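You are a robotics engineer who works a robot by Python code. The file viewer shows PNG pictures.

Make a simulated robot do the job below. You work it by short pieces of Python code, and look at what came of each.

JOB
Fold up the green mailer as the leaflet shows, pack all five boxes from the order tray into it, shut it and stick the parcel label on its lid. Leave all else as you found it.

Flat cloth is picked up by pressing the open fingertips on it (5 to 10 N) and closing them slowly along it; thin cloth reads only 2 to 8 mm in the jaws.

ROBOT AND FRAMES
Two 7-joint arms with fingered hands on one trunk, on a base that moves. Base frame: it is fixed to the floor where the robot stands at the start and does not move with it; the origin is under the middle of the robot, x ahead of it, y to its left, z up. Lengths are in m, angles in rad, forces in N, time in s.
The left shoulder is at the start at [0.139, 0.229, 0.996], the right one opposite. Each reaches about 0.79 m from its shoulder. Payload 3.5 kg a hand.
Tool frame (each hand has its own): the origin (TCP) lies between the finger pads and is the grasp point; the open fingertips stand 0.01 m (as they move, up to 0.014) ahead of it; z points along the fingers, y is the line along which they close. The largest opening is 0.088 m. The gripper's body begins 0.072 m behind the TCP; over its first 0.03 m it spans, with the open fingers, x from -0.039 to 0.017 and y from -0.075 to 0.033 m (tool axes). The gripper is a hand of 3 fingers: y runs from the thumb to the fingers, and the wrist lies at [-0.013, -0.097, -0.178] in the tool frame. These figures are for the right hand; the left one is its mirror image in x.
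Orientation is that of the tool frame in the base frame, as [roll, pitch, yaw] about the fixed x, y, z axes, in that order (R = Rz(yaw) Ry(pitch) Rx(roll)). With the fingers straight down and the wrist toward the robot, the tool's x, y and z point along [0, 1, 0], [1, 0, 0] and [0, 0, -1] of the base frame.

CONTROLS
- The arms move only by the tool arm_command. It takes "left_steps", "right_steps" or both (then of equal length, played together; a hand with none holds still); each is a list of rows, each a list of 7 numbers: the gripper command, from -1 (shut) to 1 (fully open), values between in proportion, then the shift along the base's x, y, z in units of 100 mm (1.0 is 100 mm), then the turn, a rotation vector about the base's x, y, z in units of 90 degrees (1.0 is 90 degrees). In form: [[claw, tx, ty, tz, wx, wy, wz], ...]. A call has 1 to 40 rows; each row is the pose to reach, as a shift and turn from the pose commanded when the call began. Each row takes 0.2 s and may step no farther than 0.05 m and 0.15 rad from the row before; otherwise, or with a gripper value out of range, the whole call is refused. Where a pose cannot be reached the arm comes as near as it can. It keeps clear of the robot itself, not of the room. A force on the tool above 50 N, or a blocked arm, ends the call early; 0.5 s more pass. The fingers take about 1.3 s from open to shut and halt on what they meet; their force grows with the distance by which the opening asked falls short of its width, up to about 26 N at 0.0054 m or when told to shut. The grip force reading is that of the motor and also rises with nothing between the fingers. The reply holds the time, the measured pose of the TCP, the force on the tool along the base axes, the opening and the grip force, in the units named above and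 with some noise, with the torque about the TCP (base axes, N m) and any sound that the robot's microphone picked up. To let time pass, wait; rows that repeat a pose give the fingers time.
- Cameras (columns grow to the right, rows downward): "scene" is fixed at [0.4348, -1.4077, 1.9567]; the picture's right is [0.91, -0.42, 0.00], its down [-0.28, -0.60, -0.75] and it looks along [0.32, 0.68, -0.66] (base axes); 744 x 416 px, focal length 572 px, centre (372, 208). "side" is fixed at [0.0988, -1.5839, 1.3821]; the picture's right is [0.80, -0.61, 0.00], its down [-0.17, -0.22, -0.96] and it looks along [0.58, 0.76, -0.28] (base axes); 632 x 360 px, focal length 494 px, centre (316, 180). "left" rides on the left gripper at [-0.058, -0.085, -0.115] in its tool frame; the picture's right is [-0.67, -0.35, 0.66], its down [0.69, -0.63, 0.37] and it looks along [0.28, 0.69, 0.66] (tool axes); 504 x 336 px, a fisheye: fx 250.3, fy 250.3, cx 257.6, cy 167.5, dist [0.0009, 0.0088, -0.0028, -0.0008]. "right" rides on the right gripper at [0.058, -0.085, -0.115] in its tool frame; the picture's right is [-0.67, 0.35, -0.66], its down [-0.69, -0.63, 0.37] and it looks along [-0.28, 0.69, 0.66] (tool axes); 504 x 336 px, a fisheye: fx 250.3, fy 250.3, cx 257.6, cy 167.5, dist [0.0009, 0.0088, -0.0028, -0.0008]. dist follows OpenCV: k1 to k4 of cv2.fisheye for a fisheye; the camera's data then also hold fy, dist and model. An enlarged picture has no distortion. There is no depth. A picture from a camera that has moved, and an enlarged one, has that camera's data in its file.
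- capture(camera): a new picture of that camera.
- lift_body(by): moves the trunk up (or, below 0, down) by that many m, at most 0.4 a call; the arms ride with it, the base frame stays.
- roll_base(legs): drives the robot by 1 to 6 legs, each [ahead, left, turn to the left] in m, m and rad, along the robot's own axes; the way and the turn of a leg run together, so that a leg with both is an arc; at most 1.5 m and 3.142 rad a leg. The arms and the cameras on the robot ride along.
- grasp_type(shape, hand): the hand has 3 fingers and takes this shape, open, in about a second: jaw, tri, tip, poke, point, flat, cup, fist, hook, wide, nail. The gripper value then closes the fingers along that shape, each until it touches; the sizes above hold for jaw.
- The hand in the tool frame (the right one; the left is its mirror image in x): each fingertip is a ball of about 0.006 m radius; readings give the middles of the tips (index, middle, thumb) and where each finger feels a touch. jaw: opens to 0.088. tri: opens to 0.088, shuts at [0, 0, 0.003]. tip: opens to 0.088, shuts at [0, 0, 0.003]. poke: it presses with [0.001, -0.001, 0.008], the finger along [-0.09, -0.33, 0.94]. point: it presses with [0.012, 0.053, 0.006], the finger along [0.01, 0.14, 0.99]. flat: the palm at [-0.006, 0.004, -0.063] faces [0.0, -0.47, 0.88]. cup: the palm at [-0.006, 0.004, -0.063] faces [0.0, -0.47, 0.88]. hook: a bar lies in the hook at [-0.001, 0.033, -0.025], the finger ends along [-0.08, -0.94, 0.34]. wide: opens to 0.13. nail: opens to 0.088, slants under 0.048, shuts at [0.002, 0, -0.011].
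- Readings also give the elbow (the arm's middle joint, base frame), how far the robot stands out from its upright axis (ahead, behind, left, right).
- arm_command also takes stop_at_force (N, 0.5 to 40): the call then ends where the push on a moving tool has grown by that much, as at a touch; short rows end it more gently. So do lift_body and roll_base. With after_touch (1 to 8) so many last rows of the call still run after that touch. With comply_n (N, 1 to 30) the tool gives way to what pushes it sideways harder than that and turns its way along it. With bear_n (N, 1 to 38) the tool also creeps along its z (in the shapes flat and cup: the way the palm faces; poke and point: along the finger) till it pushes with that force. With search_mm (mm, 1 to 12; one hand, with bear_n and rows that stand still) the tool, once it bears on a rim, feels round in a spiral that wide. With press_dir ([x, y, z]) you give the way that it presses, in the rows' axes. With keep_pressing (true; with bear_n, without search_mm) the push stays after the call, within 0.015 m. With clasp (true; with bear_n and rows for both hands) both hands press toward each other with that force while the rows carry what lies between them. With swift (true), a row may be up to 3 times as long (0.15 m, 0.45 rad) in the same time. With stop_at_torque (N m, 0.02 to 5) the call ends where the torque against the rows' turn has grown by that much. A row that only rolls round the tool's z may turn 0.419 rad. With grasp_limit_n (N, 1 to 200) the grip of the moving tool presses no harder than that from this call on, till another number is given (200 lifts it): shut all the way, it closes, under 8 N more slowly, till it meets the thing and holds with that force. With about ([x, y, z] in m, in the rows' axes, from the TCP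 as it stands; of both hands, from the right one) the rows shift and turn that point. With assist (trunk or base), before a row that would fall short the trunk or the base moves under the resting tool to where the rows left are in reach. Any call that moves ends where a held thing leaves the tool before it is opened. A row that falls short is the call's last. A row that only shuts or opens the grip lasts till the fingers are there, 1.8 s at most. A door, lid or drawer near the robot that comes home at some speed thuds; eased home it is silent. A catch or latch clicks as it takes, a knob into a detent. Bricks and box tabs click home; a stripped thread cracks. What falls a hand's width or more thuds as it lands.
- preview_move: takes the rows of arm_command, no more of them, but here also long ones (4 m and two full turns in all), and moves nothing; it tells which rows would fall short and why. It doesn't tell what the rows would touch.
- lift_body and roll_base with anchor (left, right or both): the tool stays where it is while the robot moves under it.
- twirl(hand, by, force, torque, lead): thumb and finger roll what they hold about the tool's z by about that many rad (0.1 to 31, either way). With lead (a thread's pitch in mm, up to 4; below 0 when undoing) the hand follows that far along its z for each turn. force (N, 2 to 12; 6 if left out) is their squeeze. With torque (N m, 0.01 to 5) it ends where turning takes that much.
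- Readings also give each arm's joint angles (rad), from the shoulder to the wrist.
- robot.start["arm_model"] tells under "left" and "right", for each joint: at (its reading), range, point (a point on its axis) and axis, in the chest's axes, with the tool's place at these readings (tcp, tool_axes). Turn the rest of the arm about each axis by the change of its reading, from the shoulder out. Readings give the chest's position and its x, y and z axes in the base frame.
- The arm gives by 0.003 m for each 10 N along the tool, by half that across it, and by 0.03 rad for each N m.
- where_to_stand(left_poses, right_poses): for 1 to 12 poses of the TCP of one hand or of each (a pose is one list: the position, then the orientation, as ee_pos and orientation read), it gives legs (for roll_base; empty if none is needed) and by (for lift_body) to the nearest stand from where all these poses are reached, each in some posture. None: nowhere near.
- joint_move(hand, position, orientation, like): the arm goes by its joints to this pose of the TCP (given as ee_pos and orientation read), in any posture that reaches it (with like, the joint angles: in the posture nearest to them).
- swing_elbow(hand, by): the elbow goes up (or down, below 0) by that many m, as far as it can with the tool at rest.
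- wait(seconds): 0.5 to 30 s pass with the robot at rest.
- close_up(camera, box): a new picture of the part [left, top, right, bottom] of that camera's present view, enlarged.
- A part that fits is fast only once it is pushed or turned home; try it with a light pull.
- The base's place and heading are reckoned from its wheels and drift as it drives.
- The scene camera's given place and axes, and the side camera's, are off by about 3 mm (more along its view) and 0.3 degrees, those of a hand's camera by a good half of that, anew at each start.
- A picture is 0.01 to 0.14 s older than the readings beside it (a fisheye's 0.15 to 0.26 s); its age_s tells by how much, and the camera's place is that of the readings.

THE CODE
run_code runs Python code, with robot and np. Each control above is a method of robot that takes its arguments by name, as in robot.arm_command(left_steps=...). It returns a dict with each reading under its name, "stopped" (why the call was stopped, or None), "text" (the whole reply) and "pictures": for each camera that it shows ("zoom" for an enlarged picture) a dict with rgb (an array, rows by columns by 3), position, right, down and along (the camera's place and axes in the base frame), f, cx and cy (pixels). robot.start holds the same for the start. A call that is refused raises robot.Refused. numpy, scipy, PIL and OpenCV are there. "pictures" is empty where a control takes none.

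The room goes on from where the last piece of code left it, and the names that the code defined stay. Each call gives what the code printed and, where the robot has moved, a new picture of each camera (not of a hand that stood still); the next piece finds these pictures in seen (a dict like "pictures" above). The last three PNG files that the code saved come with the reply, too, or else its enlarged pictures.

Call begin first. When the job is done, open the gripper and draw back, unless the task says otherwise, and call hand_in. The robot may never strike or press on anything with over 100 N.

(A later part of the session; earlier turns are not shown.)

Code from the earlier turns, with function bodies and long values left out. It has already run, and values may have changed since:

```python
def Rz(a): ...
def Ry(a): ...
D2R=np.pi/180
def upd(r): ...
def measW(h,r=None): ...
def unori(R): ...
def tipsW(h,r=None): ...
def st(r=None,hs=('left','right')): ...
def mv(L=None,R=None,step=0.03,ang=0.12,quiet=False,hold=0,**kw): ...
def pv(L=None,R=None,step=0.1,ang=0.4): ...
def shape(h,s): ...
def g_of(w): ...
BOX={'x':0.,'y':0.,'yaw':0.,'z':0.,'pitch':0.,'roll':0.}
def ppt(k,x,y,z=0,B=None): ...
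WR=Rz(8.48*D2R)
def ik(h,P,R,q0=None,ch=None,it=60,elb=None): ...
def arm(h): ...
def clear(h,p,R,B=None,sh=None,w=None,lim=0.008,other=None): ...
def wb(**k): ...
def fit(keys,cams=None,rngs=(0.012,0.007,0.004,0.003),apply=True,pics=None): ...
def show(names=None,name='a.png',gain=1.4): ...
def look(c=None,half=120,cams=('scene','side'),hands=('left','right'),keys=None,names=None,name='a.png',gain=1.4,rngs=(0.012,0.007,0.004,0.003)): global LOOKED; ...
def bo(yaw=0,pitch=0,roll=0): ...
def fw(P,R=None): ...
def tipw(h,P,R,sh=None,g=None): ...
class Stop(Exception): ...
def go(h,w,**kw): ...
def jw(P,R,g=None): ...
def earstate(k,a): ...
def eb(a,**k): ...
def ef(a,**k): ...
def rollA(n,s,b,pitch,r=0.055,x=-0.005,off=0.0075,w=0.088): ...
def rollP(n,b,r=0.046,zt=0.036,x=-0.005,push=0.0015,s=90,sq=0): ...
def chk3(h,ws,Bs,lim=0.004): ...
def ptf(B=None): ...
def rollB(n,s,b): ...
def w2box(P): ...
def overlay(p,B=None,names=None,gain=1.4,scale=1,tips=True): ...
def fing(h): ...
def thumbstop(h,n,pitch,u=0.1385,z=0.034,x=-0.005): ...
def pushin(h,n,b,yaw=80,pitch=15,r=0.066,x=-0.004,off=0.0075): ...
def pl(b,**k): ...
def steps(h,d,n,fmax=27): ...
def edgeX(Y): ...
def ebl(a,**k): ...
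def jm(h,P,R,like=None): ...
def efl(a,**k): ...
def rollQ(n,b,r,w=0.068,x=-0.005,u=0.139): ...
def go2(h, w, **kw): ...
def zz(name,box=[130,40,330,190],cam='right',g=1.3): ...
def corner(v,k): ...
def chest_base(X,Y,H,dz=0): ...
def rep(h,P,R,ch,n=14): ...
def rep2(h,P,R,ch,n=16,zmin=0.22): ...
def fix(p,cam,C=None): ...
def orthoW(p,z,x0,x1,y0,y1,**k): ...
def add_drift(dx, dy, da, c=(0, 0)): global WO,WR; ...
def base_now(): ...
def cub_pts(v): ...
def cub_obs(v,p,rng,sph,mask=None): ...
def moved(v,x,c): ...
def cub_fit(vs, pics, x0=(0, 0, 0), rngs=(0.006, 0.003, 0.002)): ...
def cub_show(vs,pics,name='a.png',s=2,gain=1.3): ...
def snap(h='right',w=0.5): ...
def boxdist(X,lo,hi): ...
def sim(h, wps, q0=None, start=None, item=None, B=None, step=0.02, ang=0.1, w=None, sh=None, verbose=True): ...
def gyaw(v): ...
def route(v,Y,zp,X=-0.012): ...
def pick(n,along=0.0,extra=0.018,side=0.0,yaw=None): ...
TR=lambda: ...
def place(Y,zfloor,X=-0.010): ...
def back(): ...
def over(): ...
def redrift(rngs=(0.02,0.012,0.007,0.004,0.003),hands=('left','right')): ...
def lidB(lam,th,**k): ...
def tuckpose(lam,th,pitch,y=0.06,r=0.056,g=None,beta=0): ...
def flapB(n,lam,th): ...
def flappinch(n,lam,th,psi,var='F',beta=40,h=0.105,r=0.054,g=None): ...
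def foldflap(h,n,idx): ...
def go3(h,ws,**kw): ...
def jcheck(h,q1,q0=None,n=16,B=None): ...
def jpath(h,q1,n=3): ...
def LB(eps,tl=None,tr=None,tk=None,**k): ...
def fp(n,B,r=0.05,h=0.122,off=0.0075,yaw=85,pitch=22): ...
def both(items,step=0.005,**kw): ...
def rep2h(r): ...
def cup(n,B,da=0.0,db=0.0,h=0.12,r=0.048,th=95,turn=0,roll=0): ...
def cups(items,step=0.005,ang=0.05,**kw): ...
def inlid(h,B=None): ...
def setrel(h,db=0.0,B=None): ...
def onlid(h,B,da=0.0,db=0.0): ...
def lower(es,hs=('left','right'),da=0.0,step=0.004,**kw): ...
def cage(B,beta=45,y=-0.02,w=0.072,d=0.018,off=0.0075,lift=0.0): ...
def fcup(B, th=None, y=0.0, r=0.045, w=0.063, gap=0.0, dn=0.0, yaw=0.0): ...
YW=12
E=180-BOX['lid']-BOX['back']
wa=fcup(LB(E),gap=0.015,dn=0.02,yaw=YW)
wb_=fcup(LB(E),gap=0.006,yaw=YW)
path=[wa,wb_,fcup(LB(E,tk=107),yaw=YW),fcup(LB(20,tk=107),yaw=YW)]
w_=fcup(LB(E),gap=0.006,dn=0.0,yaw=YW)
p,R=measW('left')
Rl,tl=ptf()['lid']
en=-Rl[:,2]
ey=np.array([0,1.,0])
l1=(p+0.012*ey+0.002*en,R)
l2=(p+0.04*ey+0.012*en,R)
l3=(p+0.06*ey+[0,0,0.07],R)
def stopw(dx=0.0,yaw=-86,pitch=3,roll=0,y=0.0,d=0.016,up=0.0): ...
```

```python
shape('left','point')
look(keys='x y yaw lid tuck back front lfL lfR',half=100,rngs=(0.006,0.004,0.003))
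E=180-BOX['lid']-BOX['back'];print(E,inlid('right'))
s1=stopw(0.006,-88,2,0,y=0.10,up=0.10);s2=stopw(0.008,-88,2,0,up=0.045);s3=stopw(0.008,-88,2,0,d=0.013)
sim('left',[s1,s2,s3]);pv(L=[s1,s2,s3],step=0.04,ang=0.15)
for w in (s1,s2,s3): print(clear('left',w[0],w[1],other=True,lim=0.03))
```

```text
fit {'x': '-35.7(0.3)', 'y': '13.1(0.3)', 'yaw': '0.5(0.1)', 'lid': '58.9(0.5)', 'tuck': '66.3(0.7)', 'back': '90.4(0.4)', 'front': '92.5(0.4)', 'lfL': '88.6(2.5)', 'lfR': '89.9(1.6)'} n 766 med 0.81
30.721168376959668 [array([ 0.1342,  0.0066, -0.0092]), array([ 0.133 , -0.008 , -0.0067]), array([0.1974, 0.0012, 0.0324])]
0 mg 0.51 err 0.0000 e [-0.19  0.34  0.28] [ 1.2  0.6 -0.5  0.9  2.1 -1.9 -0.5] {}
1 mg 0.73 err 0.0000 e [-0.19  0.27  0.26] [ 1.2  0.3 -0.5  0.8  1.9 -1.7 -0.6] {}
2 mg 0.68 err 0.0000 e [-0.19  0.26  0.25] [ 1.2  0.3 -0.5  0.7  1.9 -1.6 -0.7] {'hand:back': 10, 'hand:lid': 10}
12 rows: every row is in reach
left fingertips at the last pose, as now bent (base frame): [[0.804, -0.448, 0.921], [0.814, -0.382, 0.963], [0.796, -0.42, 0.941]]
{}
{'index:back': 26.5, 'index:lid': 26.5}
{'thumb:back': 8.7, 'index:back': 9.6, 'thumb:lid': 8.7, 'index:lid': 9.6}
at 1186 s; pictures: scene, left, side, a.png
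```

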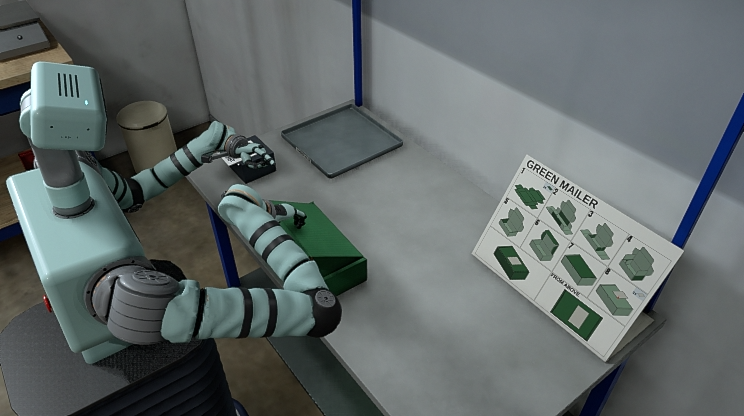

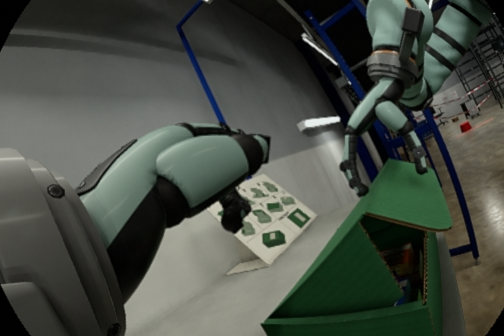

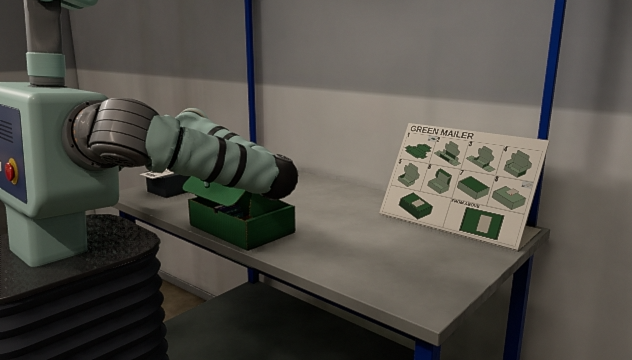

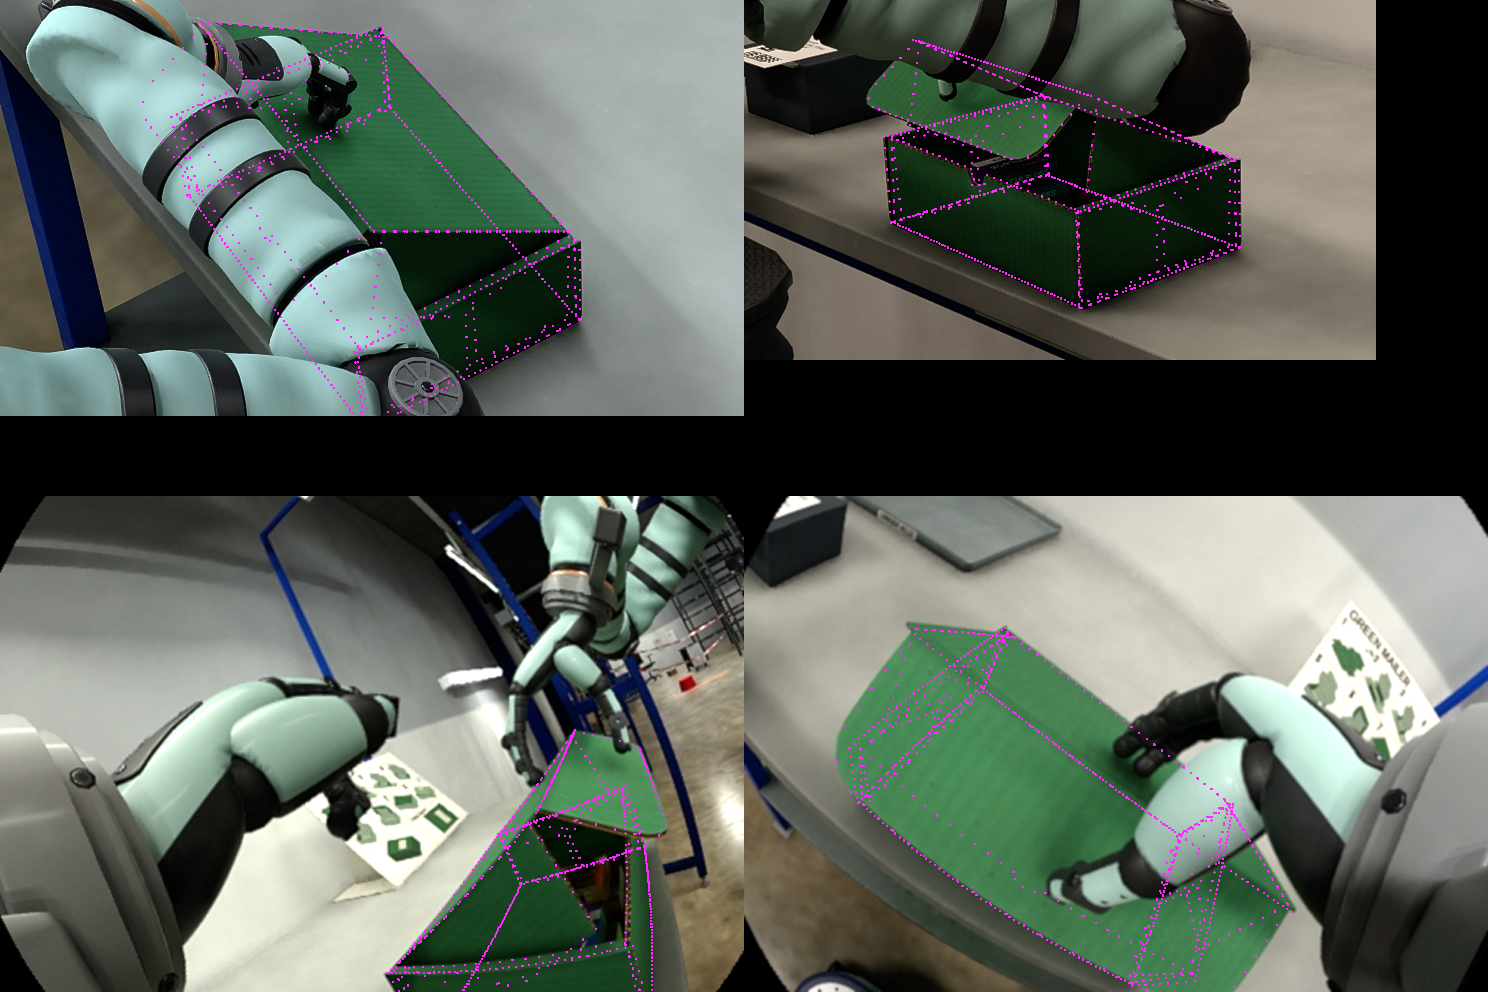

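```python
go('left',[s1,s2],step=0.03)
go('left',[s3],step=0.01,stop_at_force=4,hold=1)
s4=stopw(-0.0012,-88,2,0,d=0.013)
try: go('left',[s4],step=0.002,hold=3)
except Stop as e: print(e)
print(w2box(tipsW('left')[0]),w2box(tipsW('left')[2]))
st()
```

```text
t=1189.7 stop=None
 l p=[0.0742 0.0682 0.1075] o=[-87.6   1.8   0. ] F=[-0.9  0.  -0.2] w=0.0002 g=0.0 tip0=[0.0643 0.0163 0.1091]
  > right_touch: [-, [-0.0125, 0.0379, 0.0103], -]
  > left joints allow a turn about the tool's z of: [0.349, -2.967]
t=1191.8 stop=None
 l p=[0.0754 0.0669 0.0646] o=[-87.6   1.8   0. ] F=[ 0.3 -0.8 -0.3] w=0.0002 g=0.1 tip0=[0.0656 0.0151 0.0662]
  > right_touch: [-, [-0.0128, 0.0381, 0.0103], -]
  > left joints allow a turn about the tool's z of: [0.175, -2.443]
t=1193.7 stop=None
 l p=[0.0658 0.067  0.0649] o=[-87.5   1.8   0. ] F=[ 1.2  0.5 -0.3] w=0.0805 g=0.1 tip0=[0.0568 0.0134 0.0666]
  > left_mean force: [1.19, 0.68, -0.41]
  > left_touch: [[-0.0169, 0.0524, -0.002], -, -]
  > right_mean force: [0.54, 0.5, 1.15]
  > right_touch: [-, [-0.0129, 0.0372, 0.0092], -]
  > left joints allow a turn about the tool's z of: [0.349, -2.269]
[ 0.0925 -0.0005  0.0666] [0.0874 0.0264 0.0881]
t=1193.7 stop=None
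 l p=[0.0658 0.067  0.0649] o=[-87.5   1.8   0. ] F=[ 1.2  0.5 -0.3] w=0.0805 g=0.1 tip0=[0.0568 0.0134 0.0666]
 r p=[-0.0993  0.0129  0.1556] o=[ 0.7  3.2 11.8] F=[-0.2 -0.5  1.5] w=0.0621 g=0.0 tip0=[-0.062   0.0193  0.1555]
  > left_mean force: [1.19, 0.68, -0.41]
  > left_touch: [[-0.0169, 0.0524, -0.002], -, -]
  > right_mean force: [0.54, 0.5, 1.15]
  > right_touch: [-, [-0.0129, 0.0372, 0.0092], -]
  > left joints allow a turn about the tool's z of: [0.349, -2.269]
at 1194 s; pictures: scene, left, side
```

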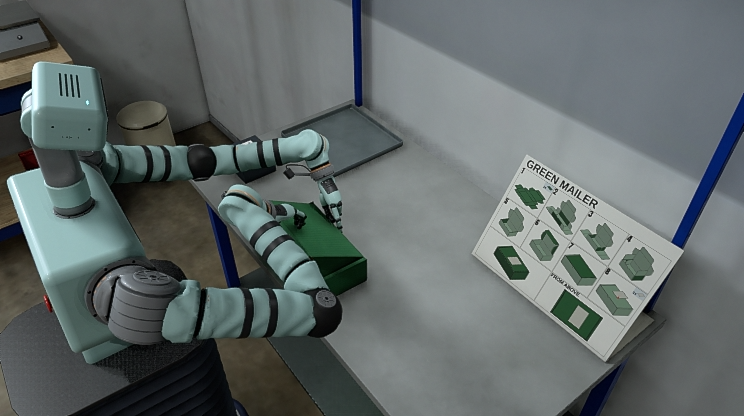

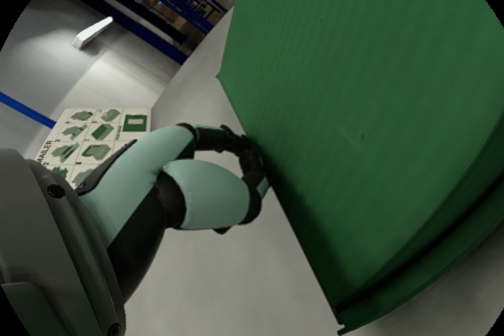

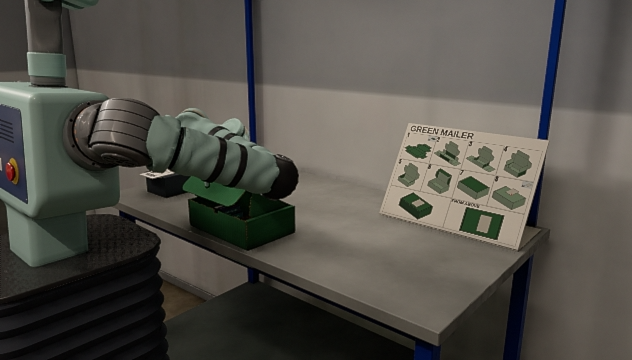

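```python
def tuckstep(e,th,dn=0.0,r=0.045,step=0.004,**kw):
    w=fcup(LB(e,tk=th),yaw=YW,dn=dn,r=r);w=(w[0],w[1],None)
    for k in range(3):
        r_=mv(R=[w],step=step,ang=0.04,quiet=True,hold=2,**kw)
        if not(r_['stopped'] and 'held thing left' in r_['stopped']): break
        print('retry')
    Rb=Rz(BOX['yaw']*D2R)
    print(e,th,*[(h[0],np.round(np.array(r_.get(h+'_mean force',r_[h+'_wrist_force']))@WR@Rb,1).tolist(),r_[h+'_width'],''.join('-' if (t is None or t=='-') else 'T' for t in r_.get(h+'_touch',[None]*3))) for h in('left','right')],np.round(w2box(tipsW('left')[0]),4),[l for l in r_['text'].split('\n') if 'sound' in l or 'click' in l or 'heard' in l])
    if r_['stopped'] or 'out of reach' in r_['text']: st(r_);raise Stop(r_['stopped'] or 'reach')
    return r_
for th in (68,76,84,92):
    tuckstep(31,th,dn=0.001)
print(inlid('right'))
BOX['tuck']=91
upd(robot.wait(seconds=0.5))
look(keys='x y yaw lid tuck back front',half=90,rngs=(0.008,0.005,0.003))
```

```text
31 68 ('l', [0.9, -0.3, 0.2], 0.0805, 'T--') ('r', [0.1, -0.2, 0.8], 0.0622, '-T-') [0.0913 0.0011 0.0664] []
31 76 ('l', [0.4, 0.7, 0.5], 0.0002, 'T--') ('r', [-0.8, -0.2, 1.6], 0.0621, '-TT') [ 0.0922 -0.0007  0.0669] []
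31 84 ('l', [0.7, 0.2, 0.3], 0.0002, 'T--') ('r', [-1.0, -0.5, 1.5], 0.0651, '--T') [ 0.0921 -0.0007  0.0669] []
31 92 ('l', [1.1, -0.2, 0.4], 0.0807, 'T--') ('r', [-2.3, 0.7, 1.6], 0.0623, '--T') [0.0903 0.0006 0.0669] []
[array([ 0.1175,  0.0046, -0.0087]), array([ 0.1145, -0.0094, -0.007 ]), array([ 0.171 , -0.0015,  0.0453])]
fit {'x': '-36.8(0.3)', 'y': '12.9(0.3)', 'yaw': '0.6(0.1)', 'lid': '60.4(0.5)', 'tuck': '84.8(0.8)', 'back': '89.7(0.4)', 'front': '91.5(0.5)'} n 601 med 0.58
at 1199 s; pictures: scene, right, side, a.png
```

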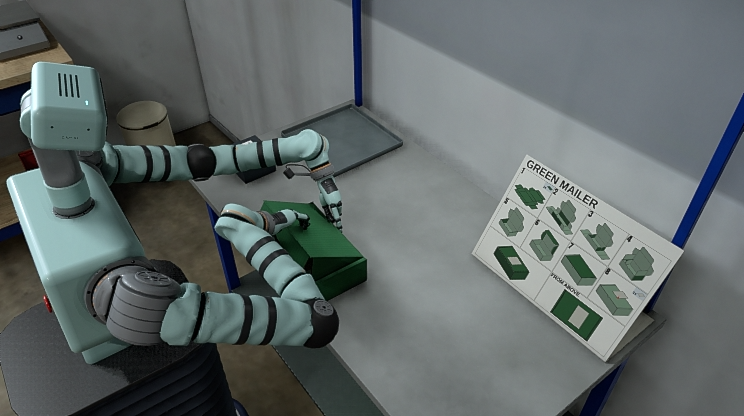

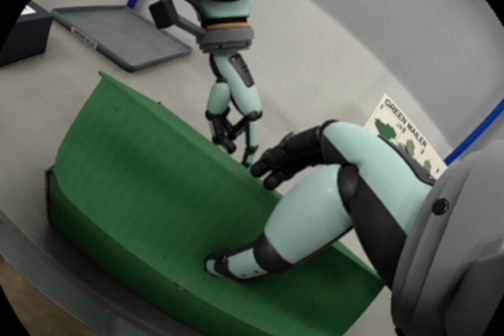

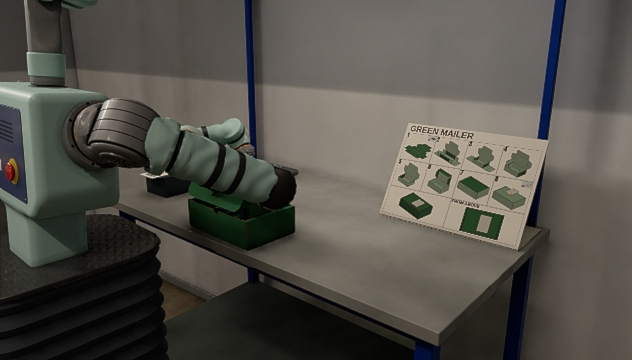

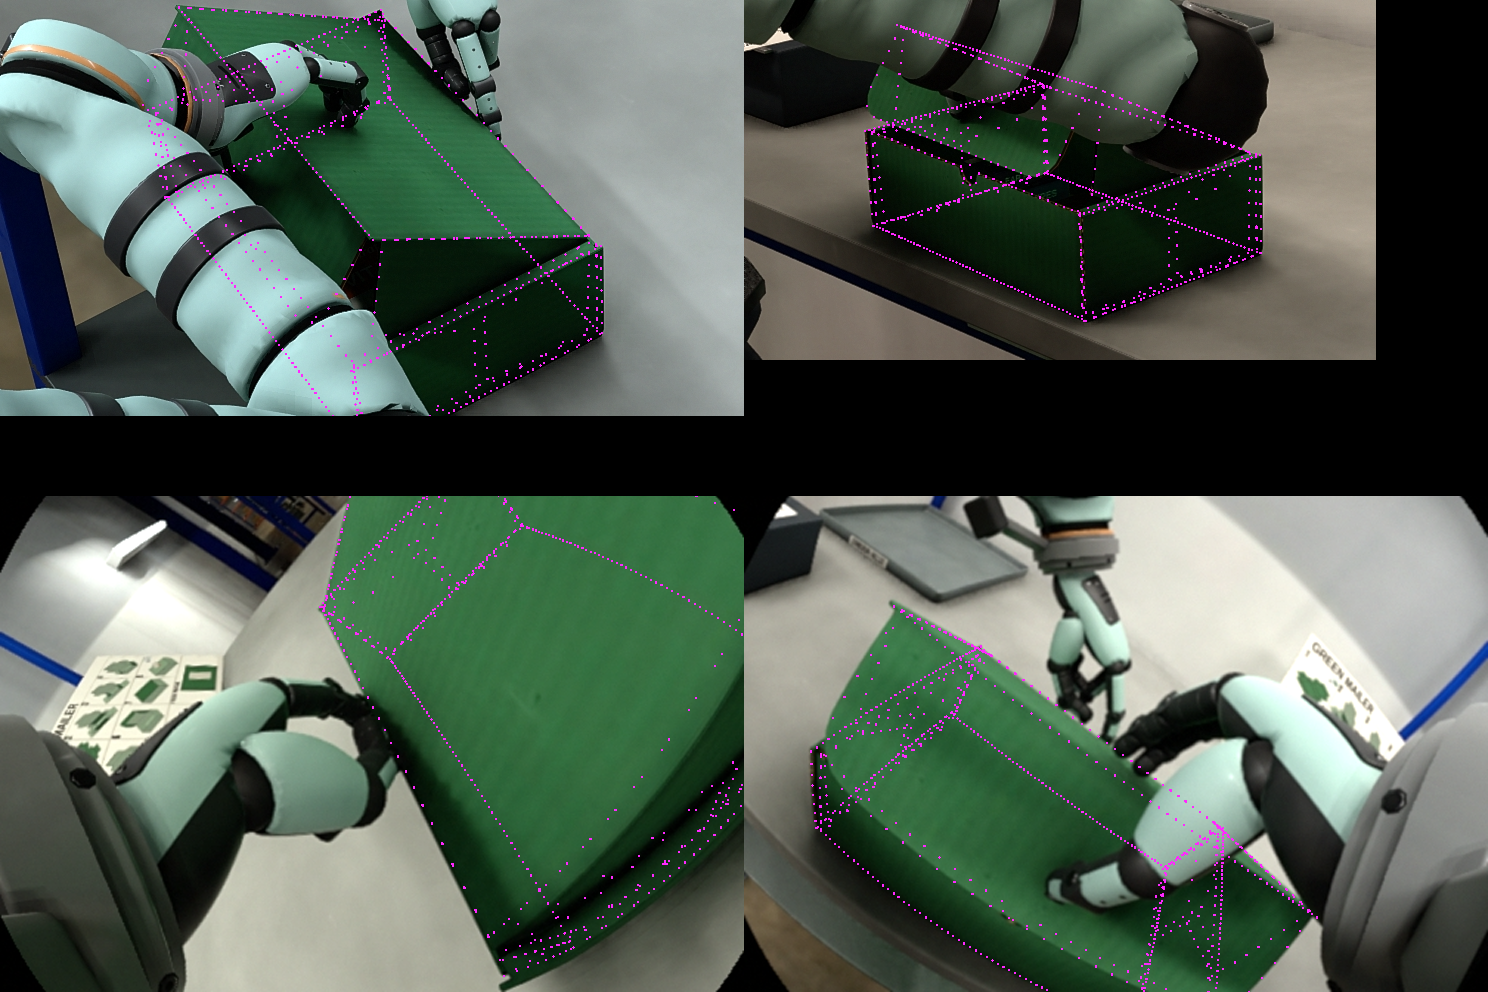

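```python
def tinfo():
    F=ptf();Rt,tt=F['tuck'];th=(tipsW('right')[2]-tt)@Rt
    tip=w2box(ppt('tuck',0.3965,0,0));fw_=w2box(ppt('front',-0.1612,0,0))
    print('eps %.1f tuck %.1f'%(180-BOX['lid']-BOX['back'],BOX['tuck']),'thumb on tuck r %.4f y %.4f off %.4f'%(th[0]-0.325,th[1],th[2]),'tuck tip',np.round(tip,4),'front top',np.round(fw_,4),'fingers',inlid('right')[:2])
tinfo()
for th in (98,104):
    tuckstep(31,th,dn=0.001)
BOX['tuck']=99
upd(robot.wait(seconds=0.5))
look(keys='x y yaw lid tuck back front',half=90,rngs=(0.008,0.005,0.003));tinfo();arm('right')
```

```text
eps 29.9 tuck 84.8 thumb on tuck r 0.0431 y -0.0010 off -0.0039 tuck tip [-0.0988  0.      0.1022] front top [-0.0816  0.      0.079 ] fingers [array([ 0.1172,  0.0049, -0.0108]), array([ 0.1142, -0.009 , -0.0091])]
31 98 ('l', [1.3, -0.3, 0.3], 0.0807, 'T--') ('r', [-2.9, 0.6, 1.8], 0.0646, '--T') [0.0944 0.0005 0.0665] []
31 104 ('l', [1.2, -0.1, 0.5], 0.0807, 'T--') ('r', [-3.2, -0.1, 1.9], 0.0628, '--T') [ 0.0938 -0.0002  0.0669] []
fit {'x': '-35.6(0.3)', 'y': '12.8(0.3)', 'yaw': '0.4(0.1)', 'lid': '60.4(0.5)', 'tuck': '94.7(0.8)', 'back': '89.9(0.4)', 'front': '91.3(0.5)'} n 598 med 0.68
eps 29.7 tuck 94.7 thumb on tuck r 0.0426 y -0.0002 off -0.0042 tuck tip [-0.0883  0.      0.0954] front top [-0.082  0.     0.079] fingers [array([ 0.1103,  0.0047, -0.0096]), array([ 0.1073, -0.0093, -0.0079])]
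right q [ 1.051  0.578 -1.15   2.192  0.894 -2.012  2.295] elbow [-0.203  -0.3231  0.2319] trunk [-0.287, 0.168]
at 1202 s; pictures: scene, right, side, a.png
```

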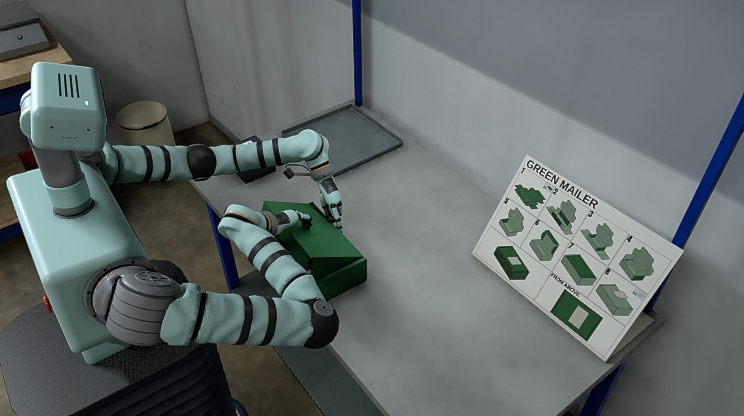

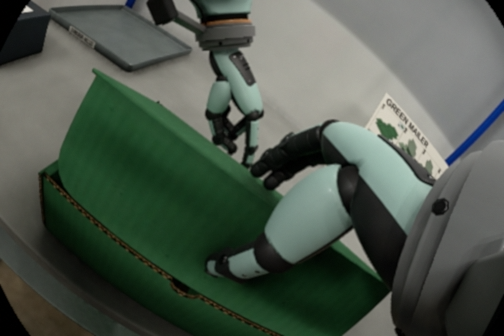

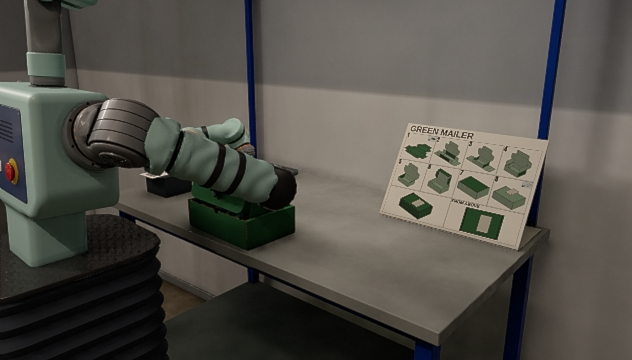

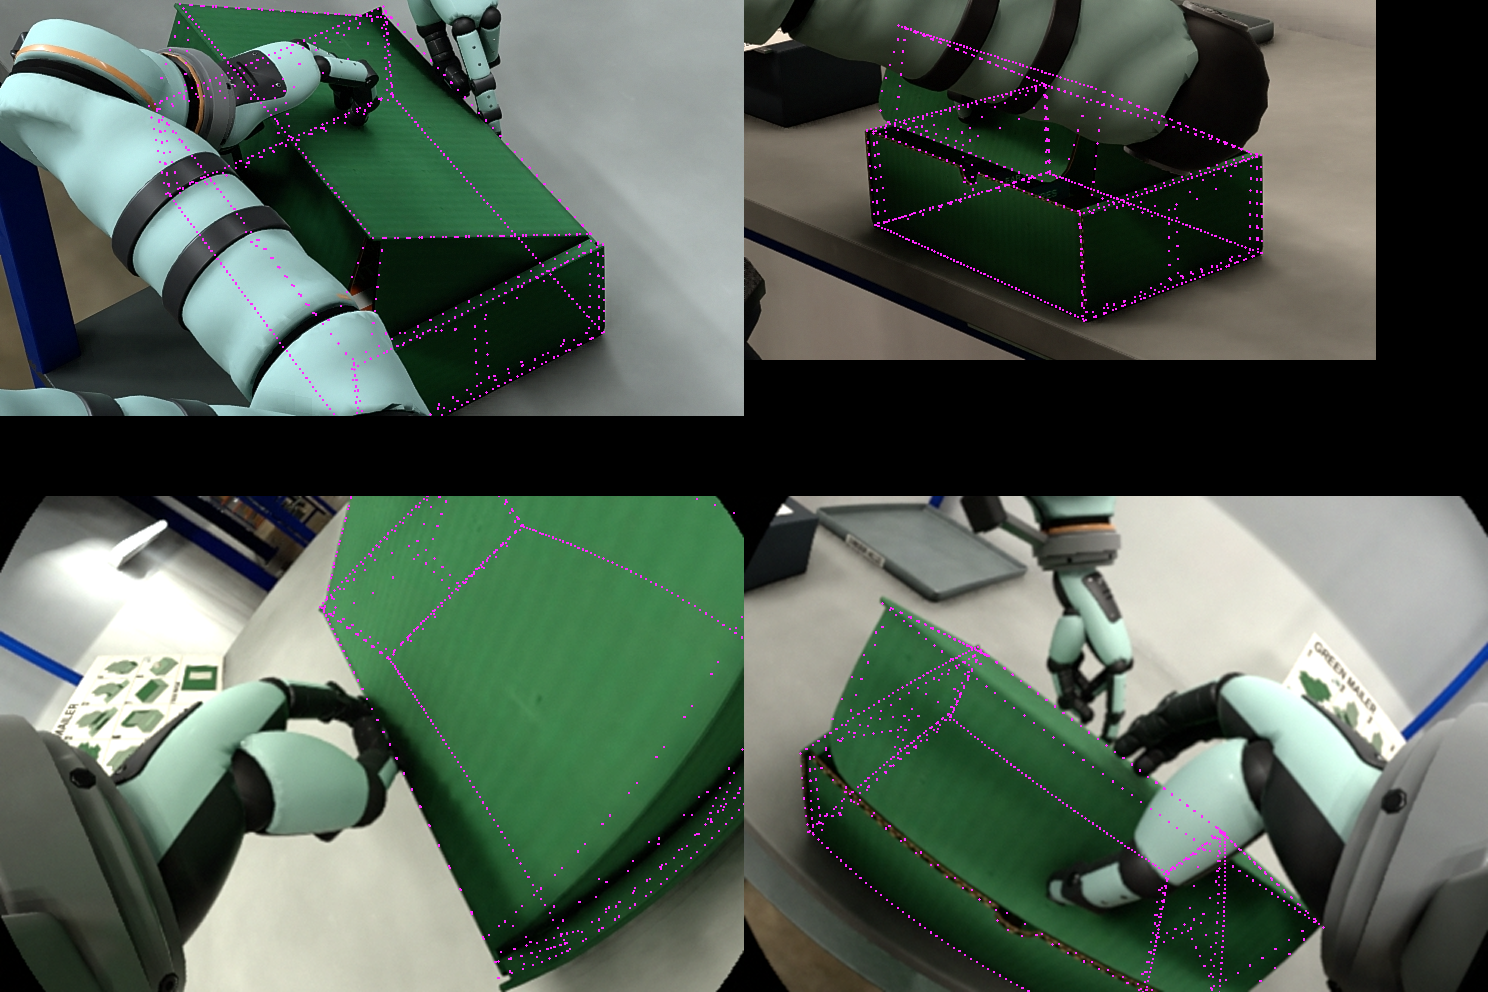

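```python
tuckstep(30.5,110,dn=0.001);tuckstep(29,115,dn=0.001)
BOX['tuck']=105;BOX['lid']=62.3
upd(robot.wait(seconds=0.5))
look(keys='x y yaw lid tuck back front',half=90,rngs=(0.008,0.005,0.003));tinfo()
```

```text
30.5 110 ('l', [2.3, 0.3, 0.6], 0.0, 'T--') ('r', [-3.6, -1.3, 2.1], 0.0645, '--T') [0.0928 0.0003 0.0669] []
29 115 ('l', [2.8, 0.2, 0.9], 0.0, 'T--') ('r', [-3.9, -1.0, 2.1], 0.0636, '--T') [0.093  0.0003 0.0669] []
fit {'x': '-35.4(0.4)', 'y': '12.3(0.3)', 'yaw': '0.3(0.1)', 'lid': '60.9(0.5)', 'tuck': '97.8(0.8)', 'back': '89.9(0.4)', 'front': '91.9(0.5)'} n 593 med 0.63
eps 29.2 tuck 97.8 thumb on tuck r 0.0452 y 0.0002 off 0.0052 tuck tip [-0.085  -0.      0.0923] front top [-0.0811  0.      0.079 ] fingers [array([ 0.0987,  0.0057, -0.0098]), array([ 0.0956, -0.0082, -0.0081])]
at 1205 s; pictures: scene, right, left, side, a.png
```

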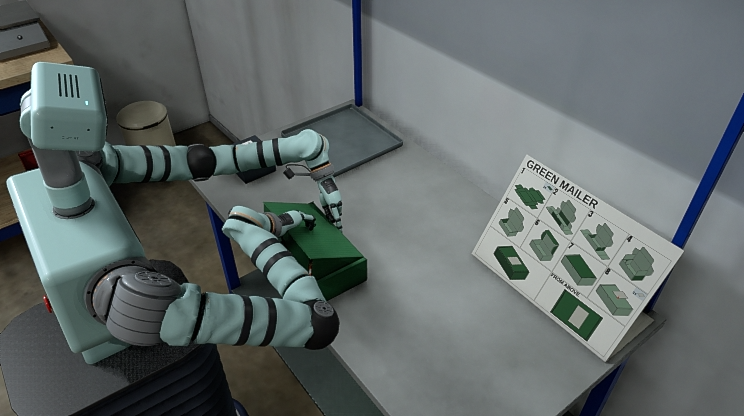

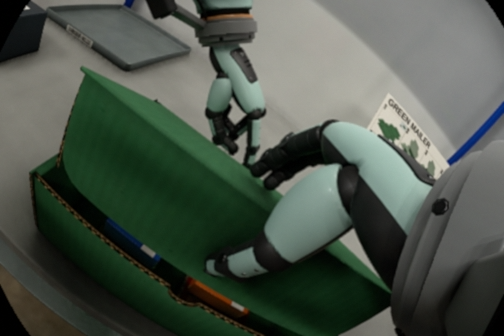

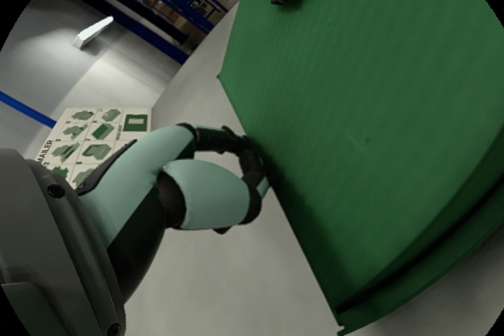

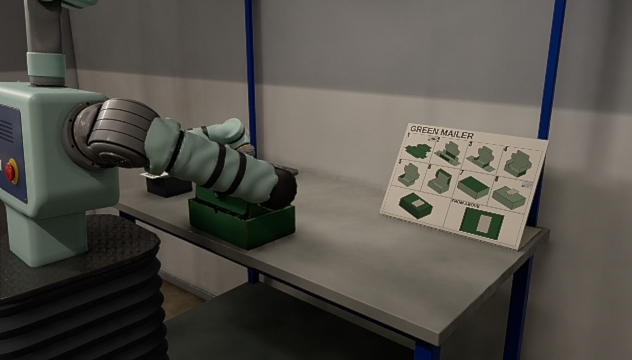

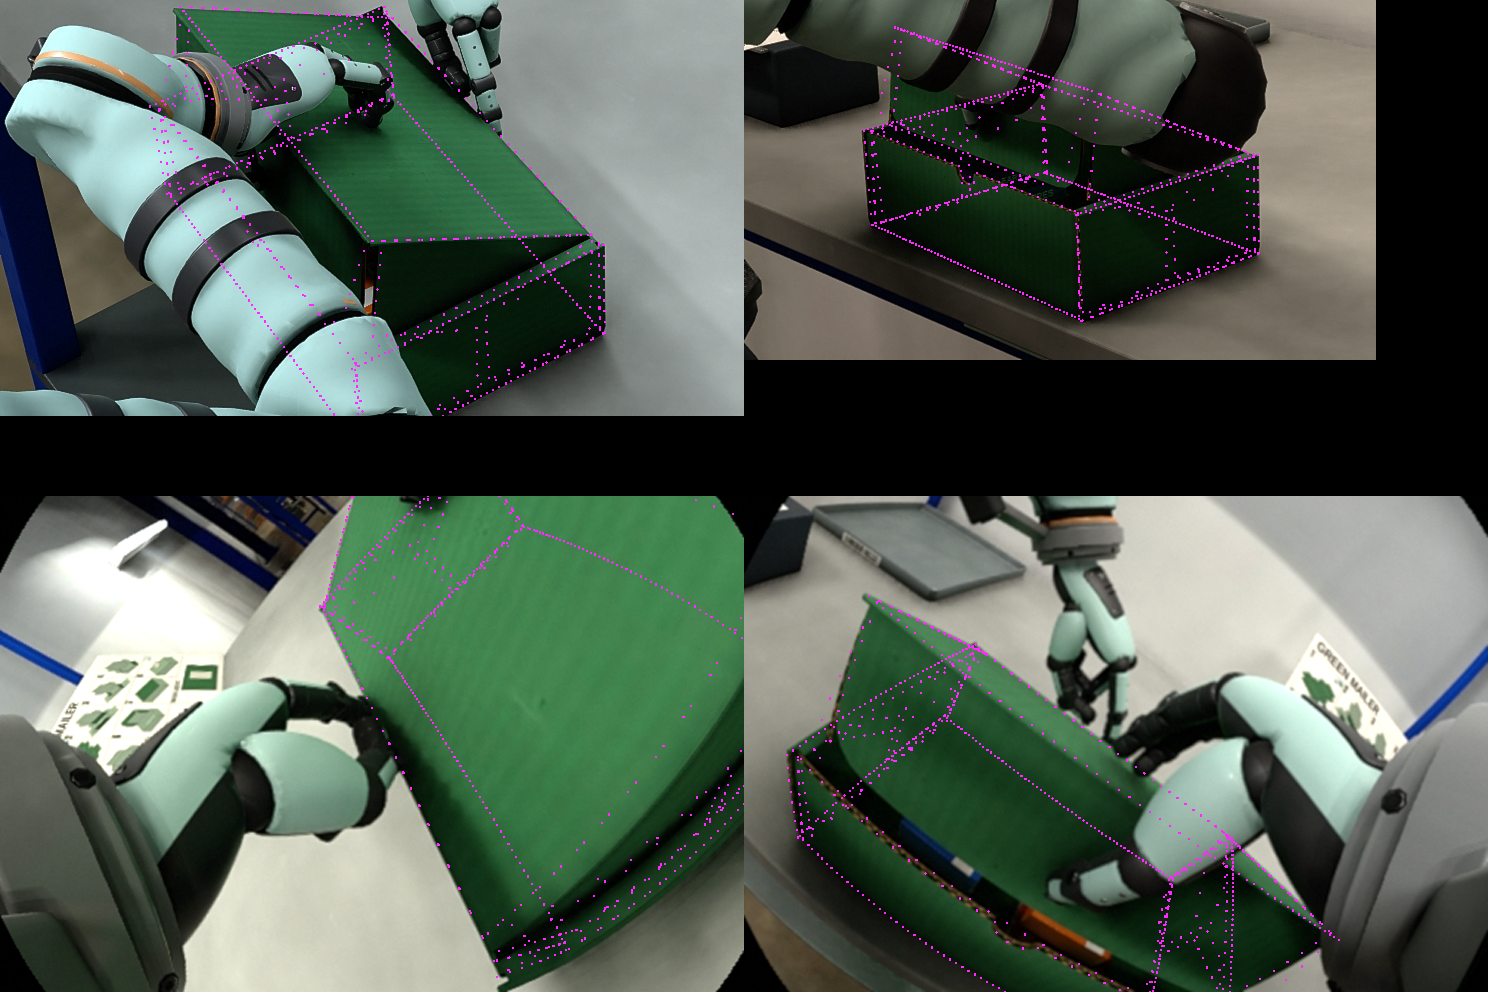

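```python
BOX['tuck']=109;fit(['tuck'],rngs=(0.002,0.002));tinfo();show(None,'a0.png',1.4)
tuckstep(27,114,dn=0.001);tuckstep(25,113,dn=0.001);tuckstep(23,112,dn=0.001)
BOX['tuck']=105;BOX['lid']=180-23-BOX['back']
upd(robot.wait(seconds=0.5))
look(keys='x y yaw lid back front',half=90,rngs=(0.005,0.003));tinfo()
```

```text
fit {'tuck': '108.1(0.6)'} n 614 med 0.5
eps 29.2 tuck 108.1 thumb on tuck r 0.0454 y 0.0002 off -0.0030 tuck tip [-0.0726 -0.      0.0888] front top [-0.0811  0.      0.079 ] fingers [array([ 0.0987,  0.0057, -0.0098]), array([ 0.0956, -0.0082, -0.0081])]
27 114 ('l', [2.8, -0.1, 0.4], 0.0, 'T--') ('r', [-2.7, -0.5, 2.0], 0.063, '--T') [0.0929 0.0011 0.0668] []
25 113 ('l', [2.6, 0.1, 0.2], 0.0804, 'T--') ('r', [-2.4, 0.4, 2.0], 0.0619, '-TT') [0.0926 0.0009 0.0664] []
23 112 ('l', [2.7, 0.2, 0.7], 0.0001, 'T--') ('r', [-1.5, -0.7, 1.7], 0.0591, 'TTT') [ 0.0926 -0.0001  0.0666] []
fit {'x': '-36.2(0.3)', 'y': '12.3(0.3)', 'yaw': '0.3(0.1)', 'lid': '67.3(0.5)', 'back': '89.8(0.4)', 'front': '91.9(0.4)'} n 556 med 0.54
eps 22.8 tuck 105.0 thumb on tuck r 0.0470 y 0.0018 off -0.0024 tuck tip [-0.0765  0.      0.0719] front top [-0.0811 -0.      0.079 ] fingers [array([ 0.1018,  0.0068, -0.0061]), array([ 0.0984, -0.0078, -0.0076])]
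at 1209 s; pictures: scene, right, left, side, a0.png, a.png
```

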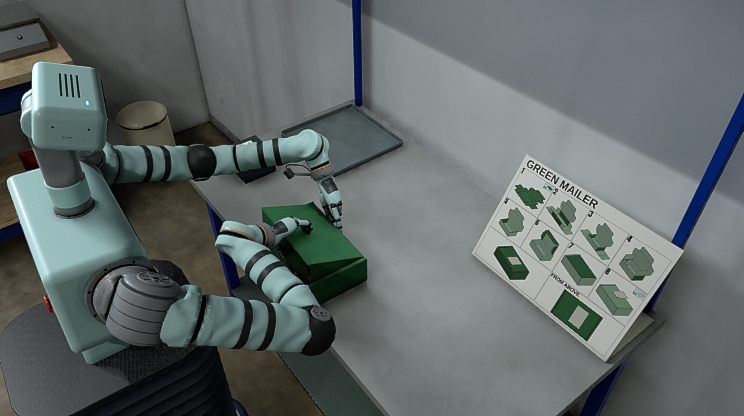

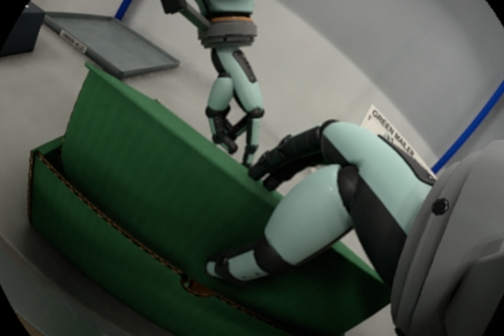

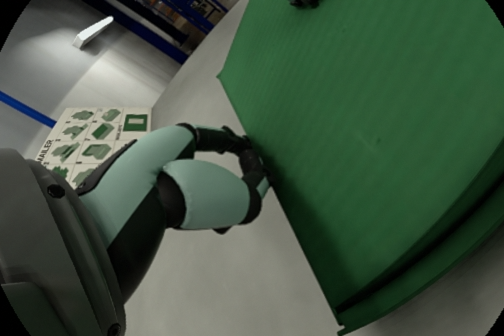

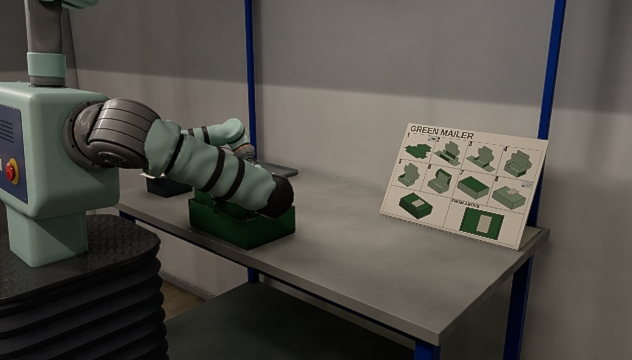

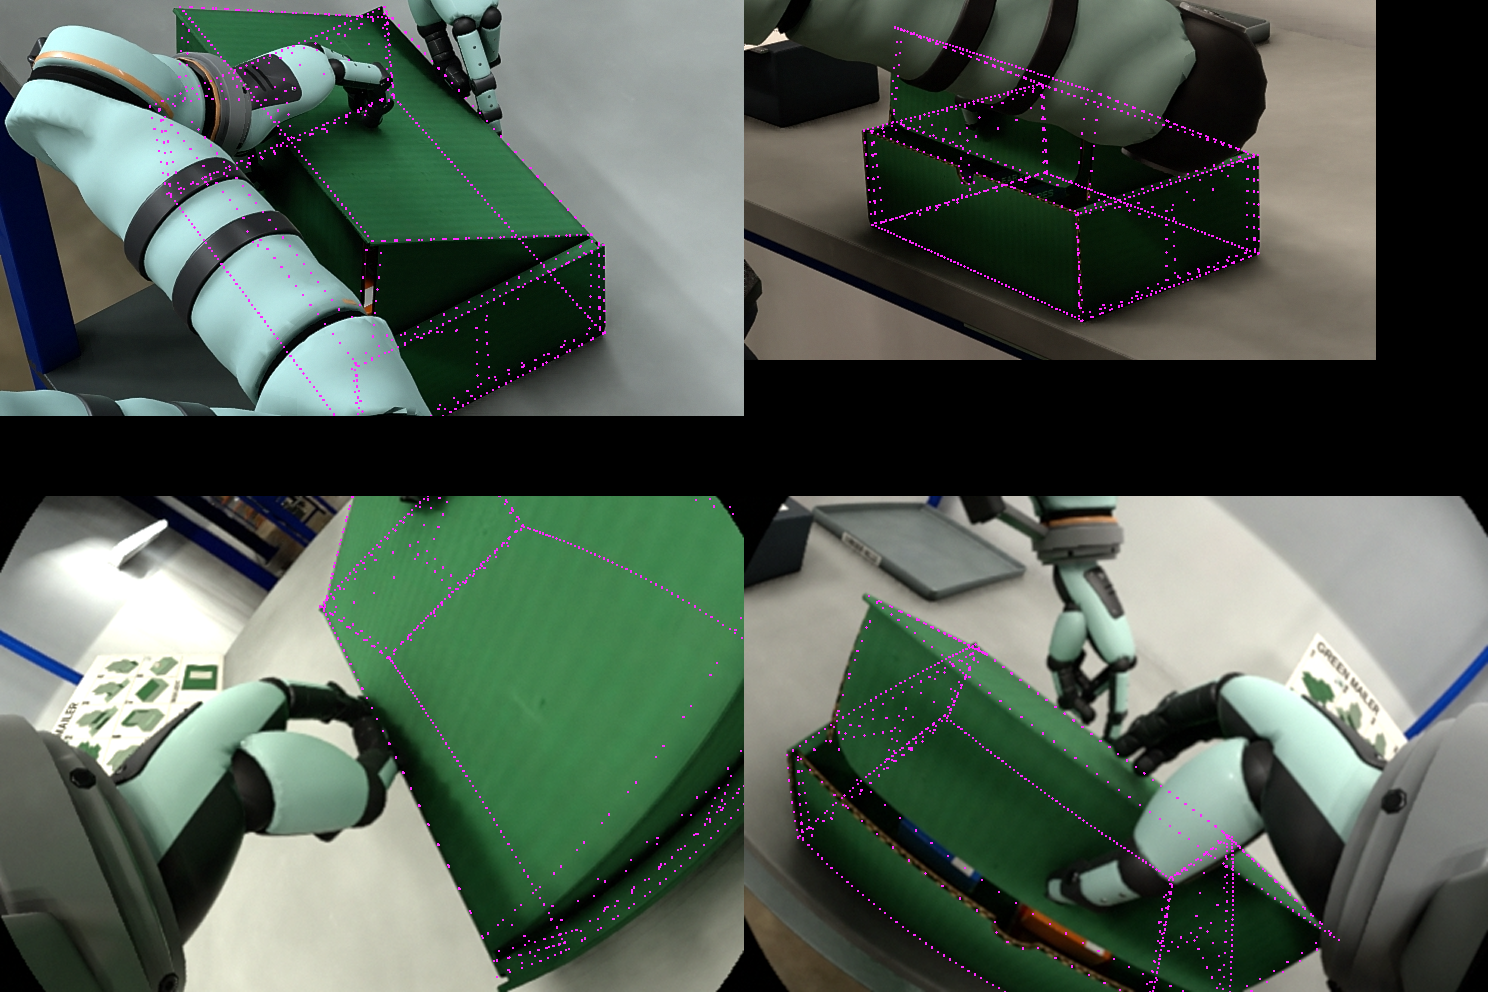

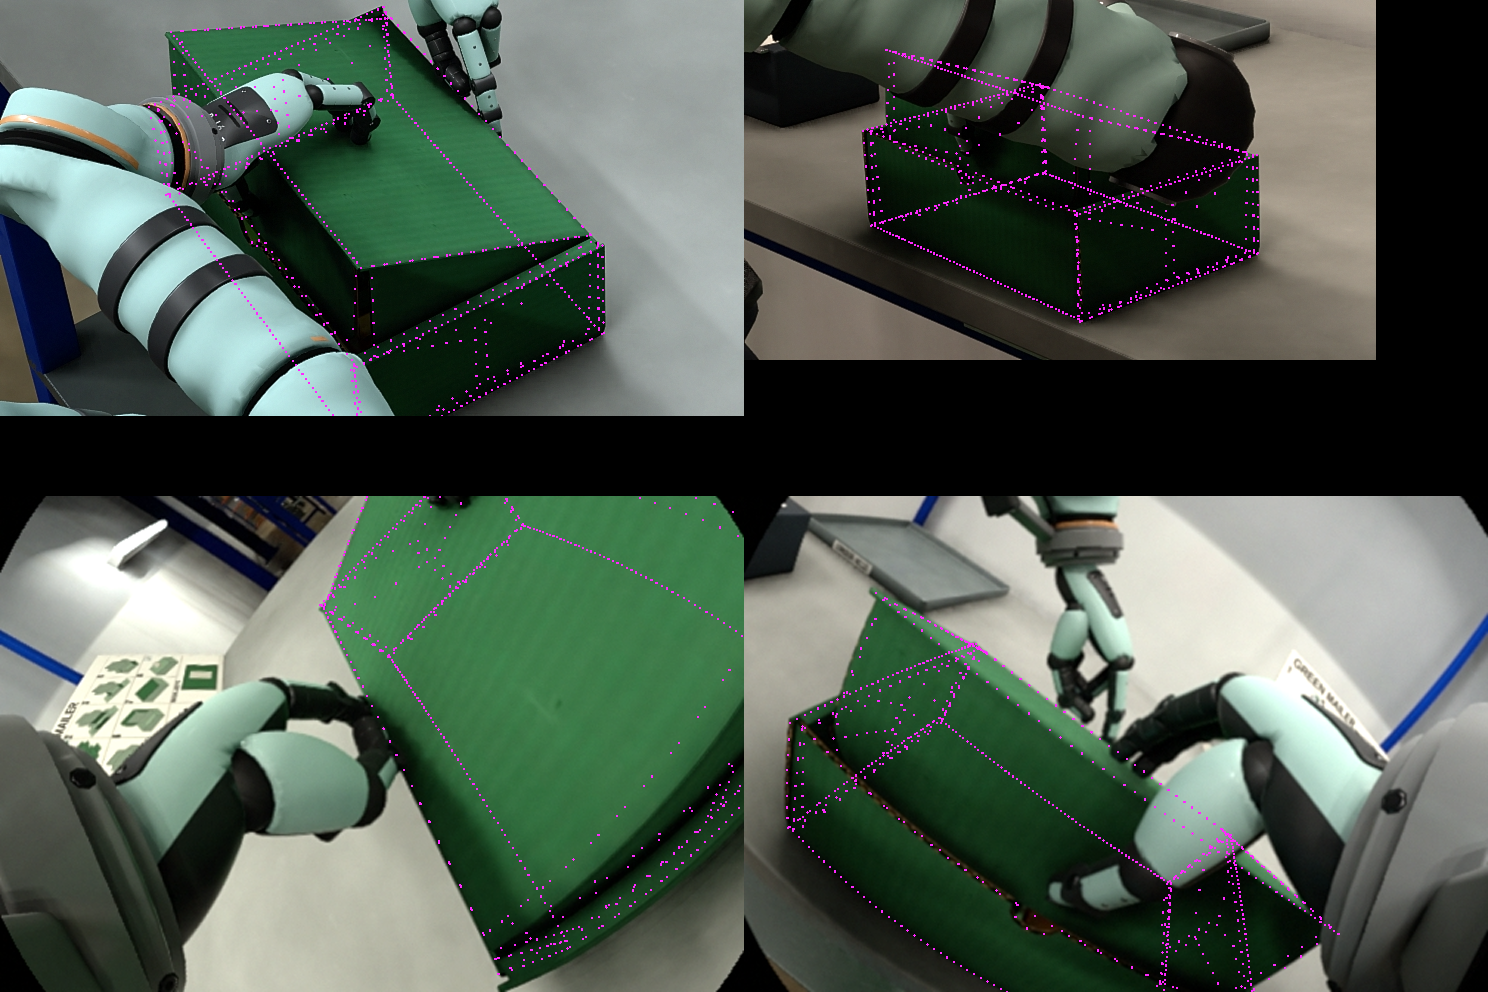

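```python
tuckstep(20.5,110,dn=0.001)
BOX['lid']=180-20.4-BOX['back'];BOX['tuck']=103
I=inlid('right');print(I)
def fcup2(B,hf,ht,nt,nf=0.0070,y=0.0,yaw=YW):
    F=ppt('lid',0.1615+hf,y,-nf,B);A=ppt('lid',0.1615+ht,y,-nt,B);D=np.linalg.norm(F-A)
    yy=(F-A)/D;ey=Rz(B['yaw']*D2R)@[0,1,0];z=np.cross(ey,yy);R=np.c_[np.cross(yy,z),yy,z]@Ry(yaw*D2R)
    return ((A+F)/2-R@[0,0,0.003],R,g_of(min(D-0.012,0.088)))
hf=(I[0][0]+I[1][0])/2
for ht,nt in [(I[2][0],-I[2][2]),(0.173,-0.041),(0.186,-0.030),(hf+0.096,-0.015),(hf+0.098,0.0)]:
    w=fcup2(BOX,hf,ht,nt);print(np.round(w[0],4),np.round(unori(w[1])),round((w[2]+1)*0.044,4),clear('right',w[0],w[1],wb(tuck=100),w=(w[2]+1)*0.044,other=True))
wl=fcup2(LB(0,tk=90),hf,hf+0.096,-0.015);print(np.round(unori(wl[1])),clear('right',wl[0],wl[1],LB(0,tk=90),w=0.087,other=True))
print(measW('right')[0])
pv(R=[fcup2(BOX,hf,0.173,-0.041),fcup2(BOX,hf,hf+0.096,-0.015),wl],step=0.02,ang=0.1);
```

```text
20.5 110 ('l', [1.4, -0.1, -0.2], 0.0806, 'T--') ('r', [-0.2, 1.3, 1.8], 0.0609, 'TTT') [0.0921 0.0008 0.0659] []
[array([ 0.1029,  0.0039, -0.0076]), array([ 0.1006, -0.0104, -0.0079]), array([ 0.1558, -0.0008,  0.0457])]
[-0.0809  0.0115  0.1087] [ 0. 24. 12.] 0.0635 {'mid:lid': -1.8, 'thumb:lid': 7.5, 'index:lid': 0.2, 'thumb:tuck': -6.6}
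[-0.0876  0.0114  0.1141] [ 0. 14. 12.] 0.0739 {'mid:lid': -2.1, 'index:lid': 0.4}
[-0.0913  0.0114  0.1216] [ 0.  3. 12.] 0.08 {'mid:lid': -2.2, 'index:lid': 0.5}
[-0.0936  0.0114  0.1307] [ 0. -7. 12.] 0.0865 {'mid:lid': -2.3, 'index:lid': 0.5}
[-0.0915  0.0114  0.1379] [  0. -16.  12.] 0.0862 {'mid:lid': -2.4, 'index:lid': 0.5}
[ 0. 13. 12.] {'mid:lid': -2.3, 'index:lid': 0.6}
[-0.0794  0.0106  0.1098]
10 rows: every row is in reach
right fingertips at the last pose, as now bent (base frame): [[0.671, -0.457, 0.934], [0.675, -0.47, 0.932], [0.6, -0.471, 0.918]]
at 1210 s; pictures: scene, right, side
```

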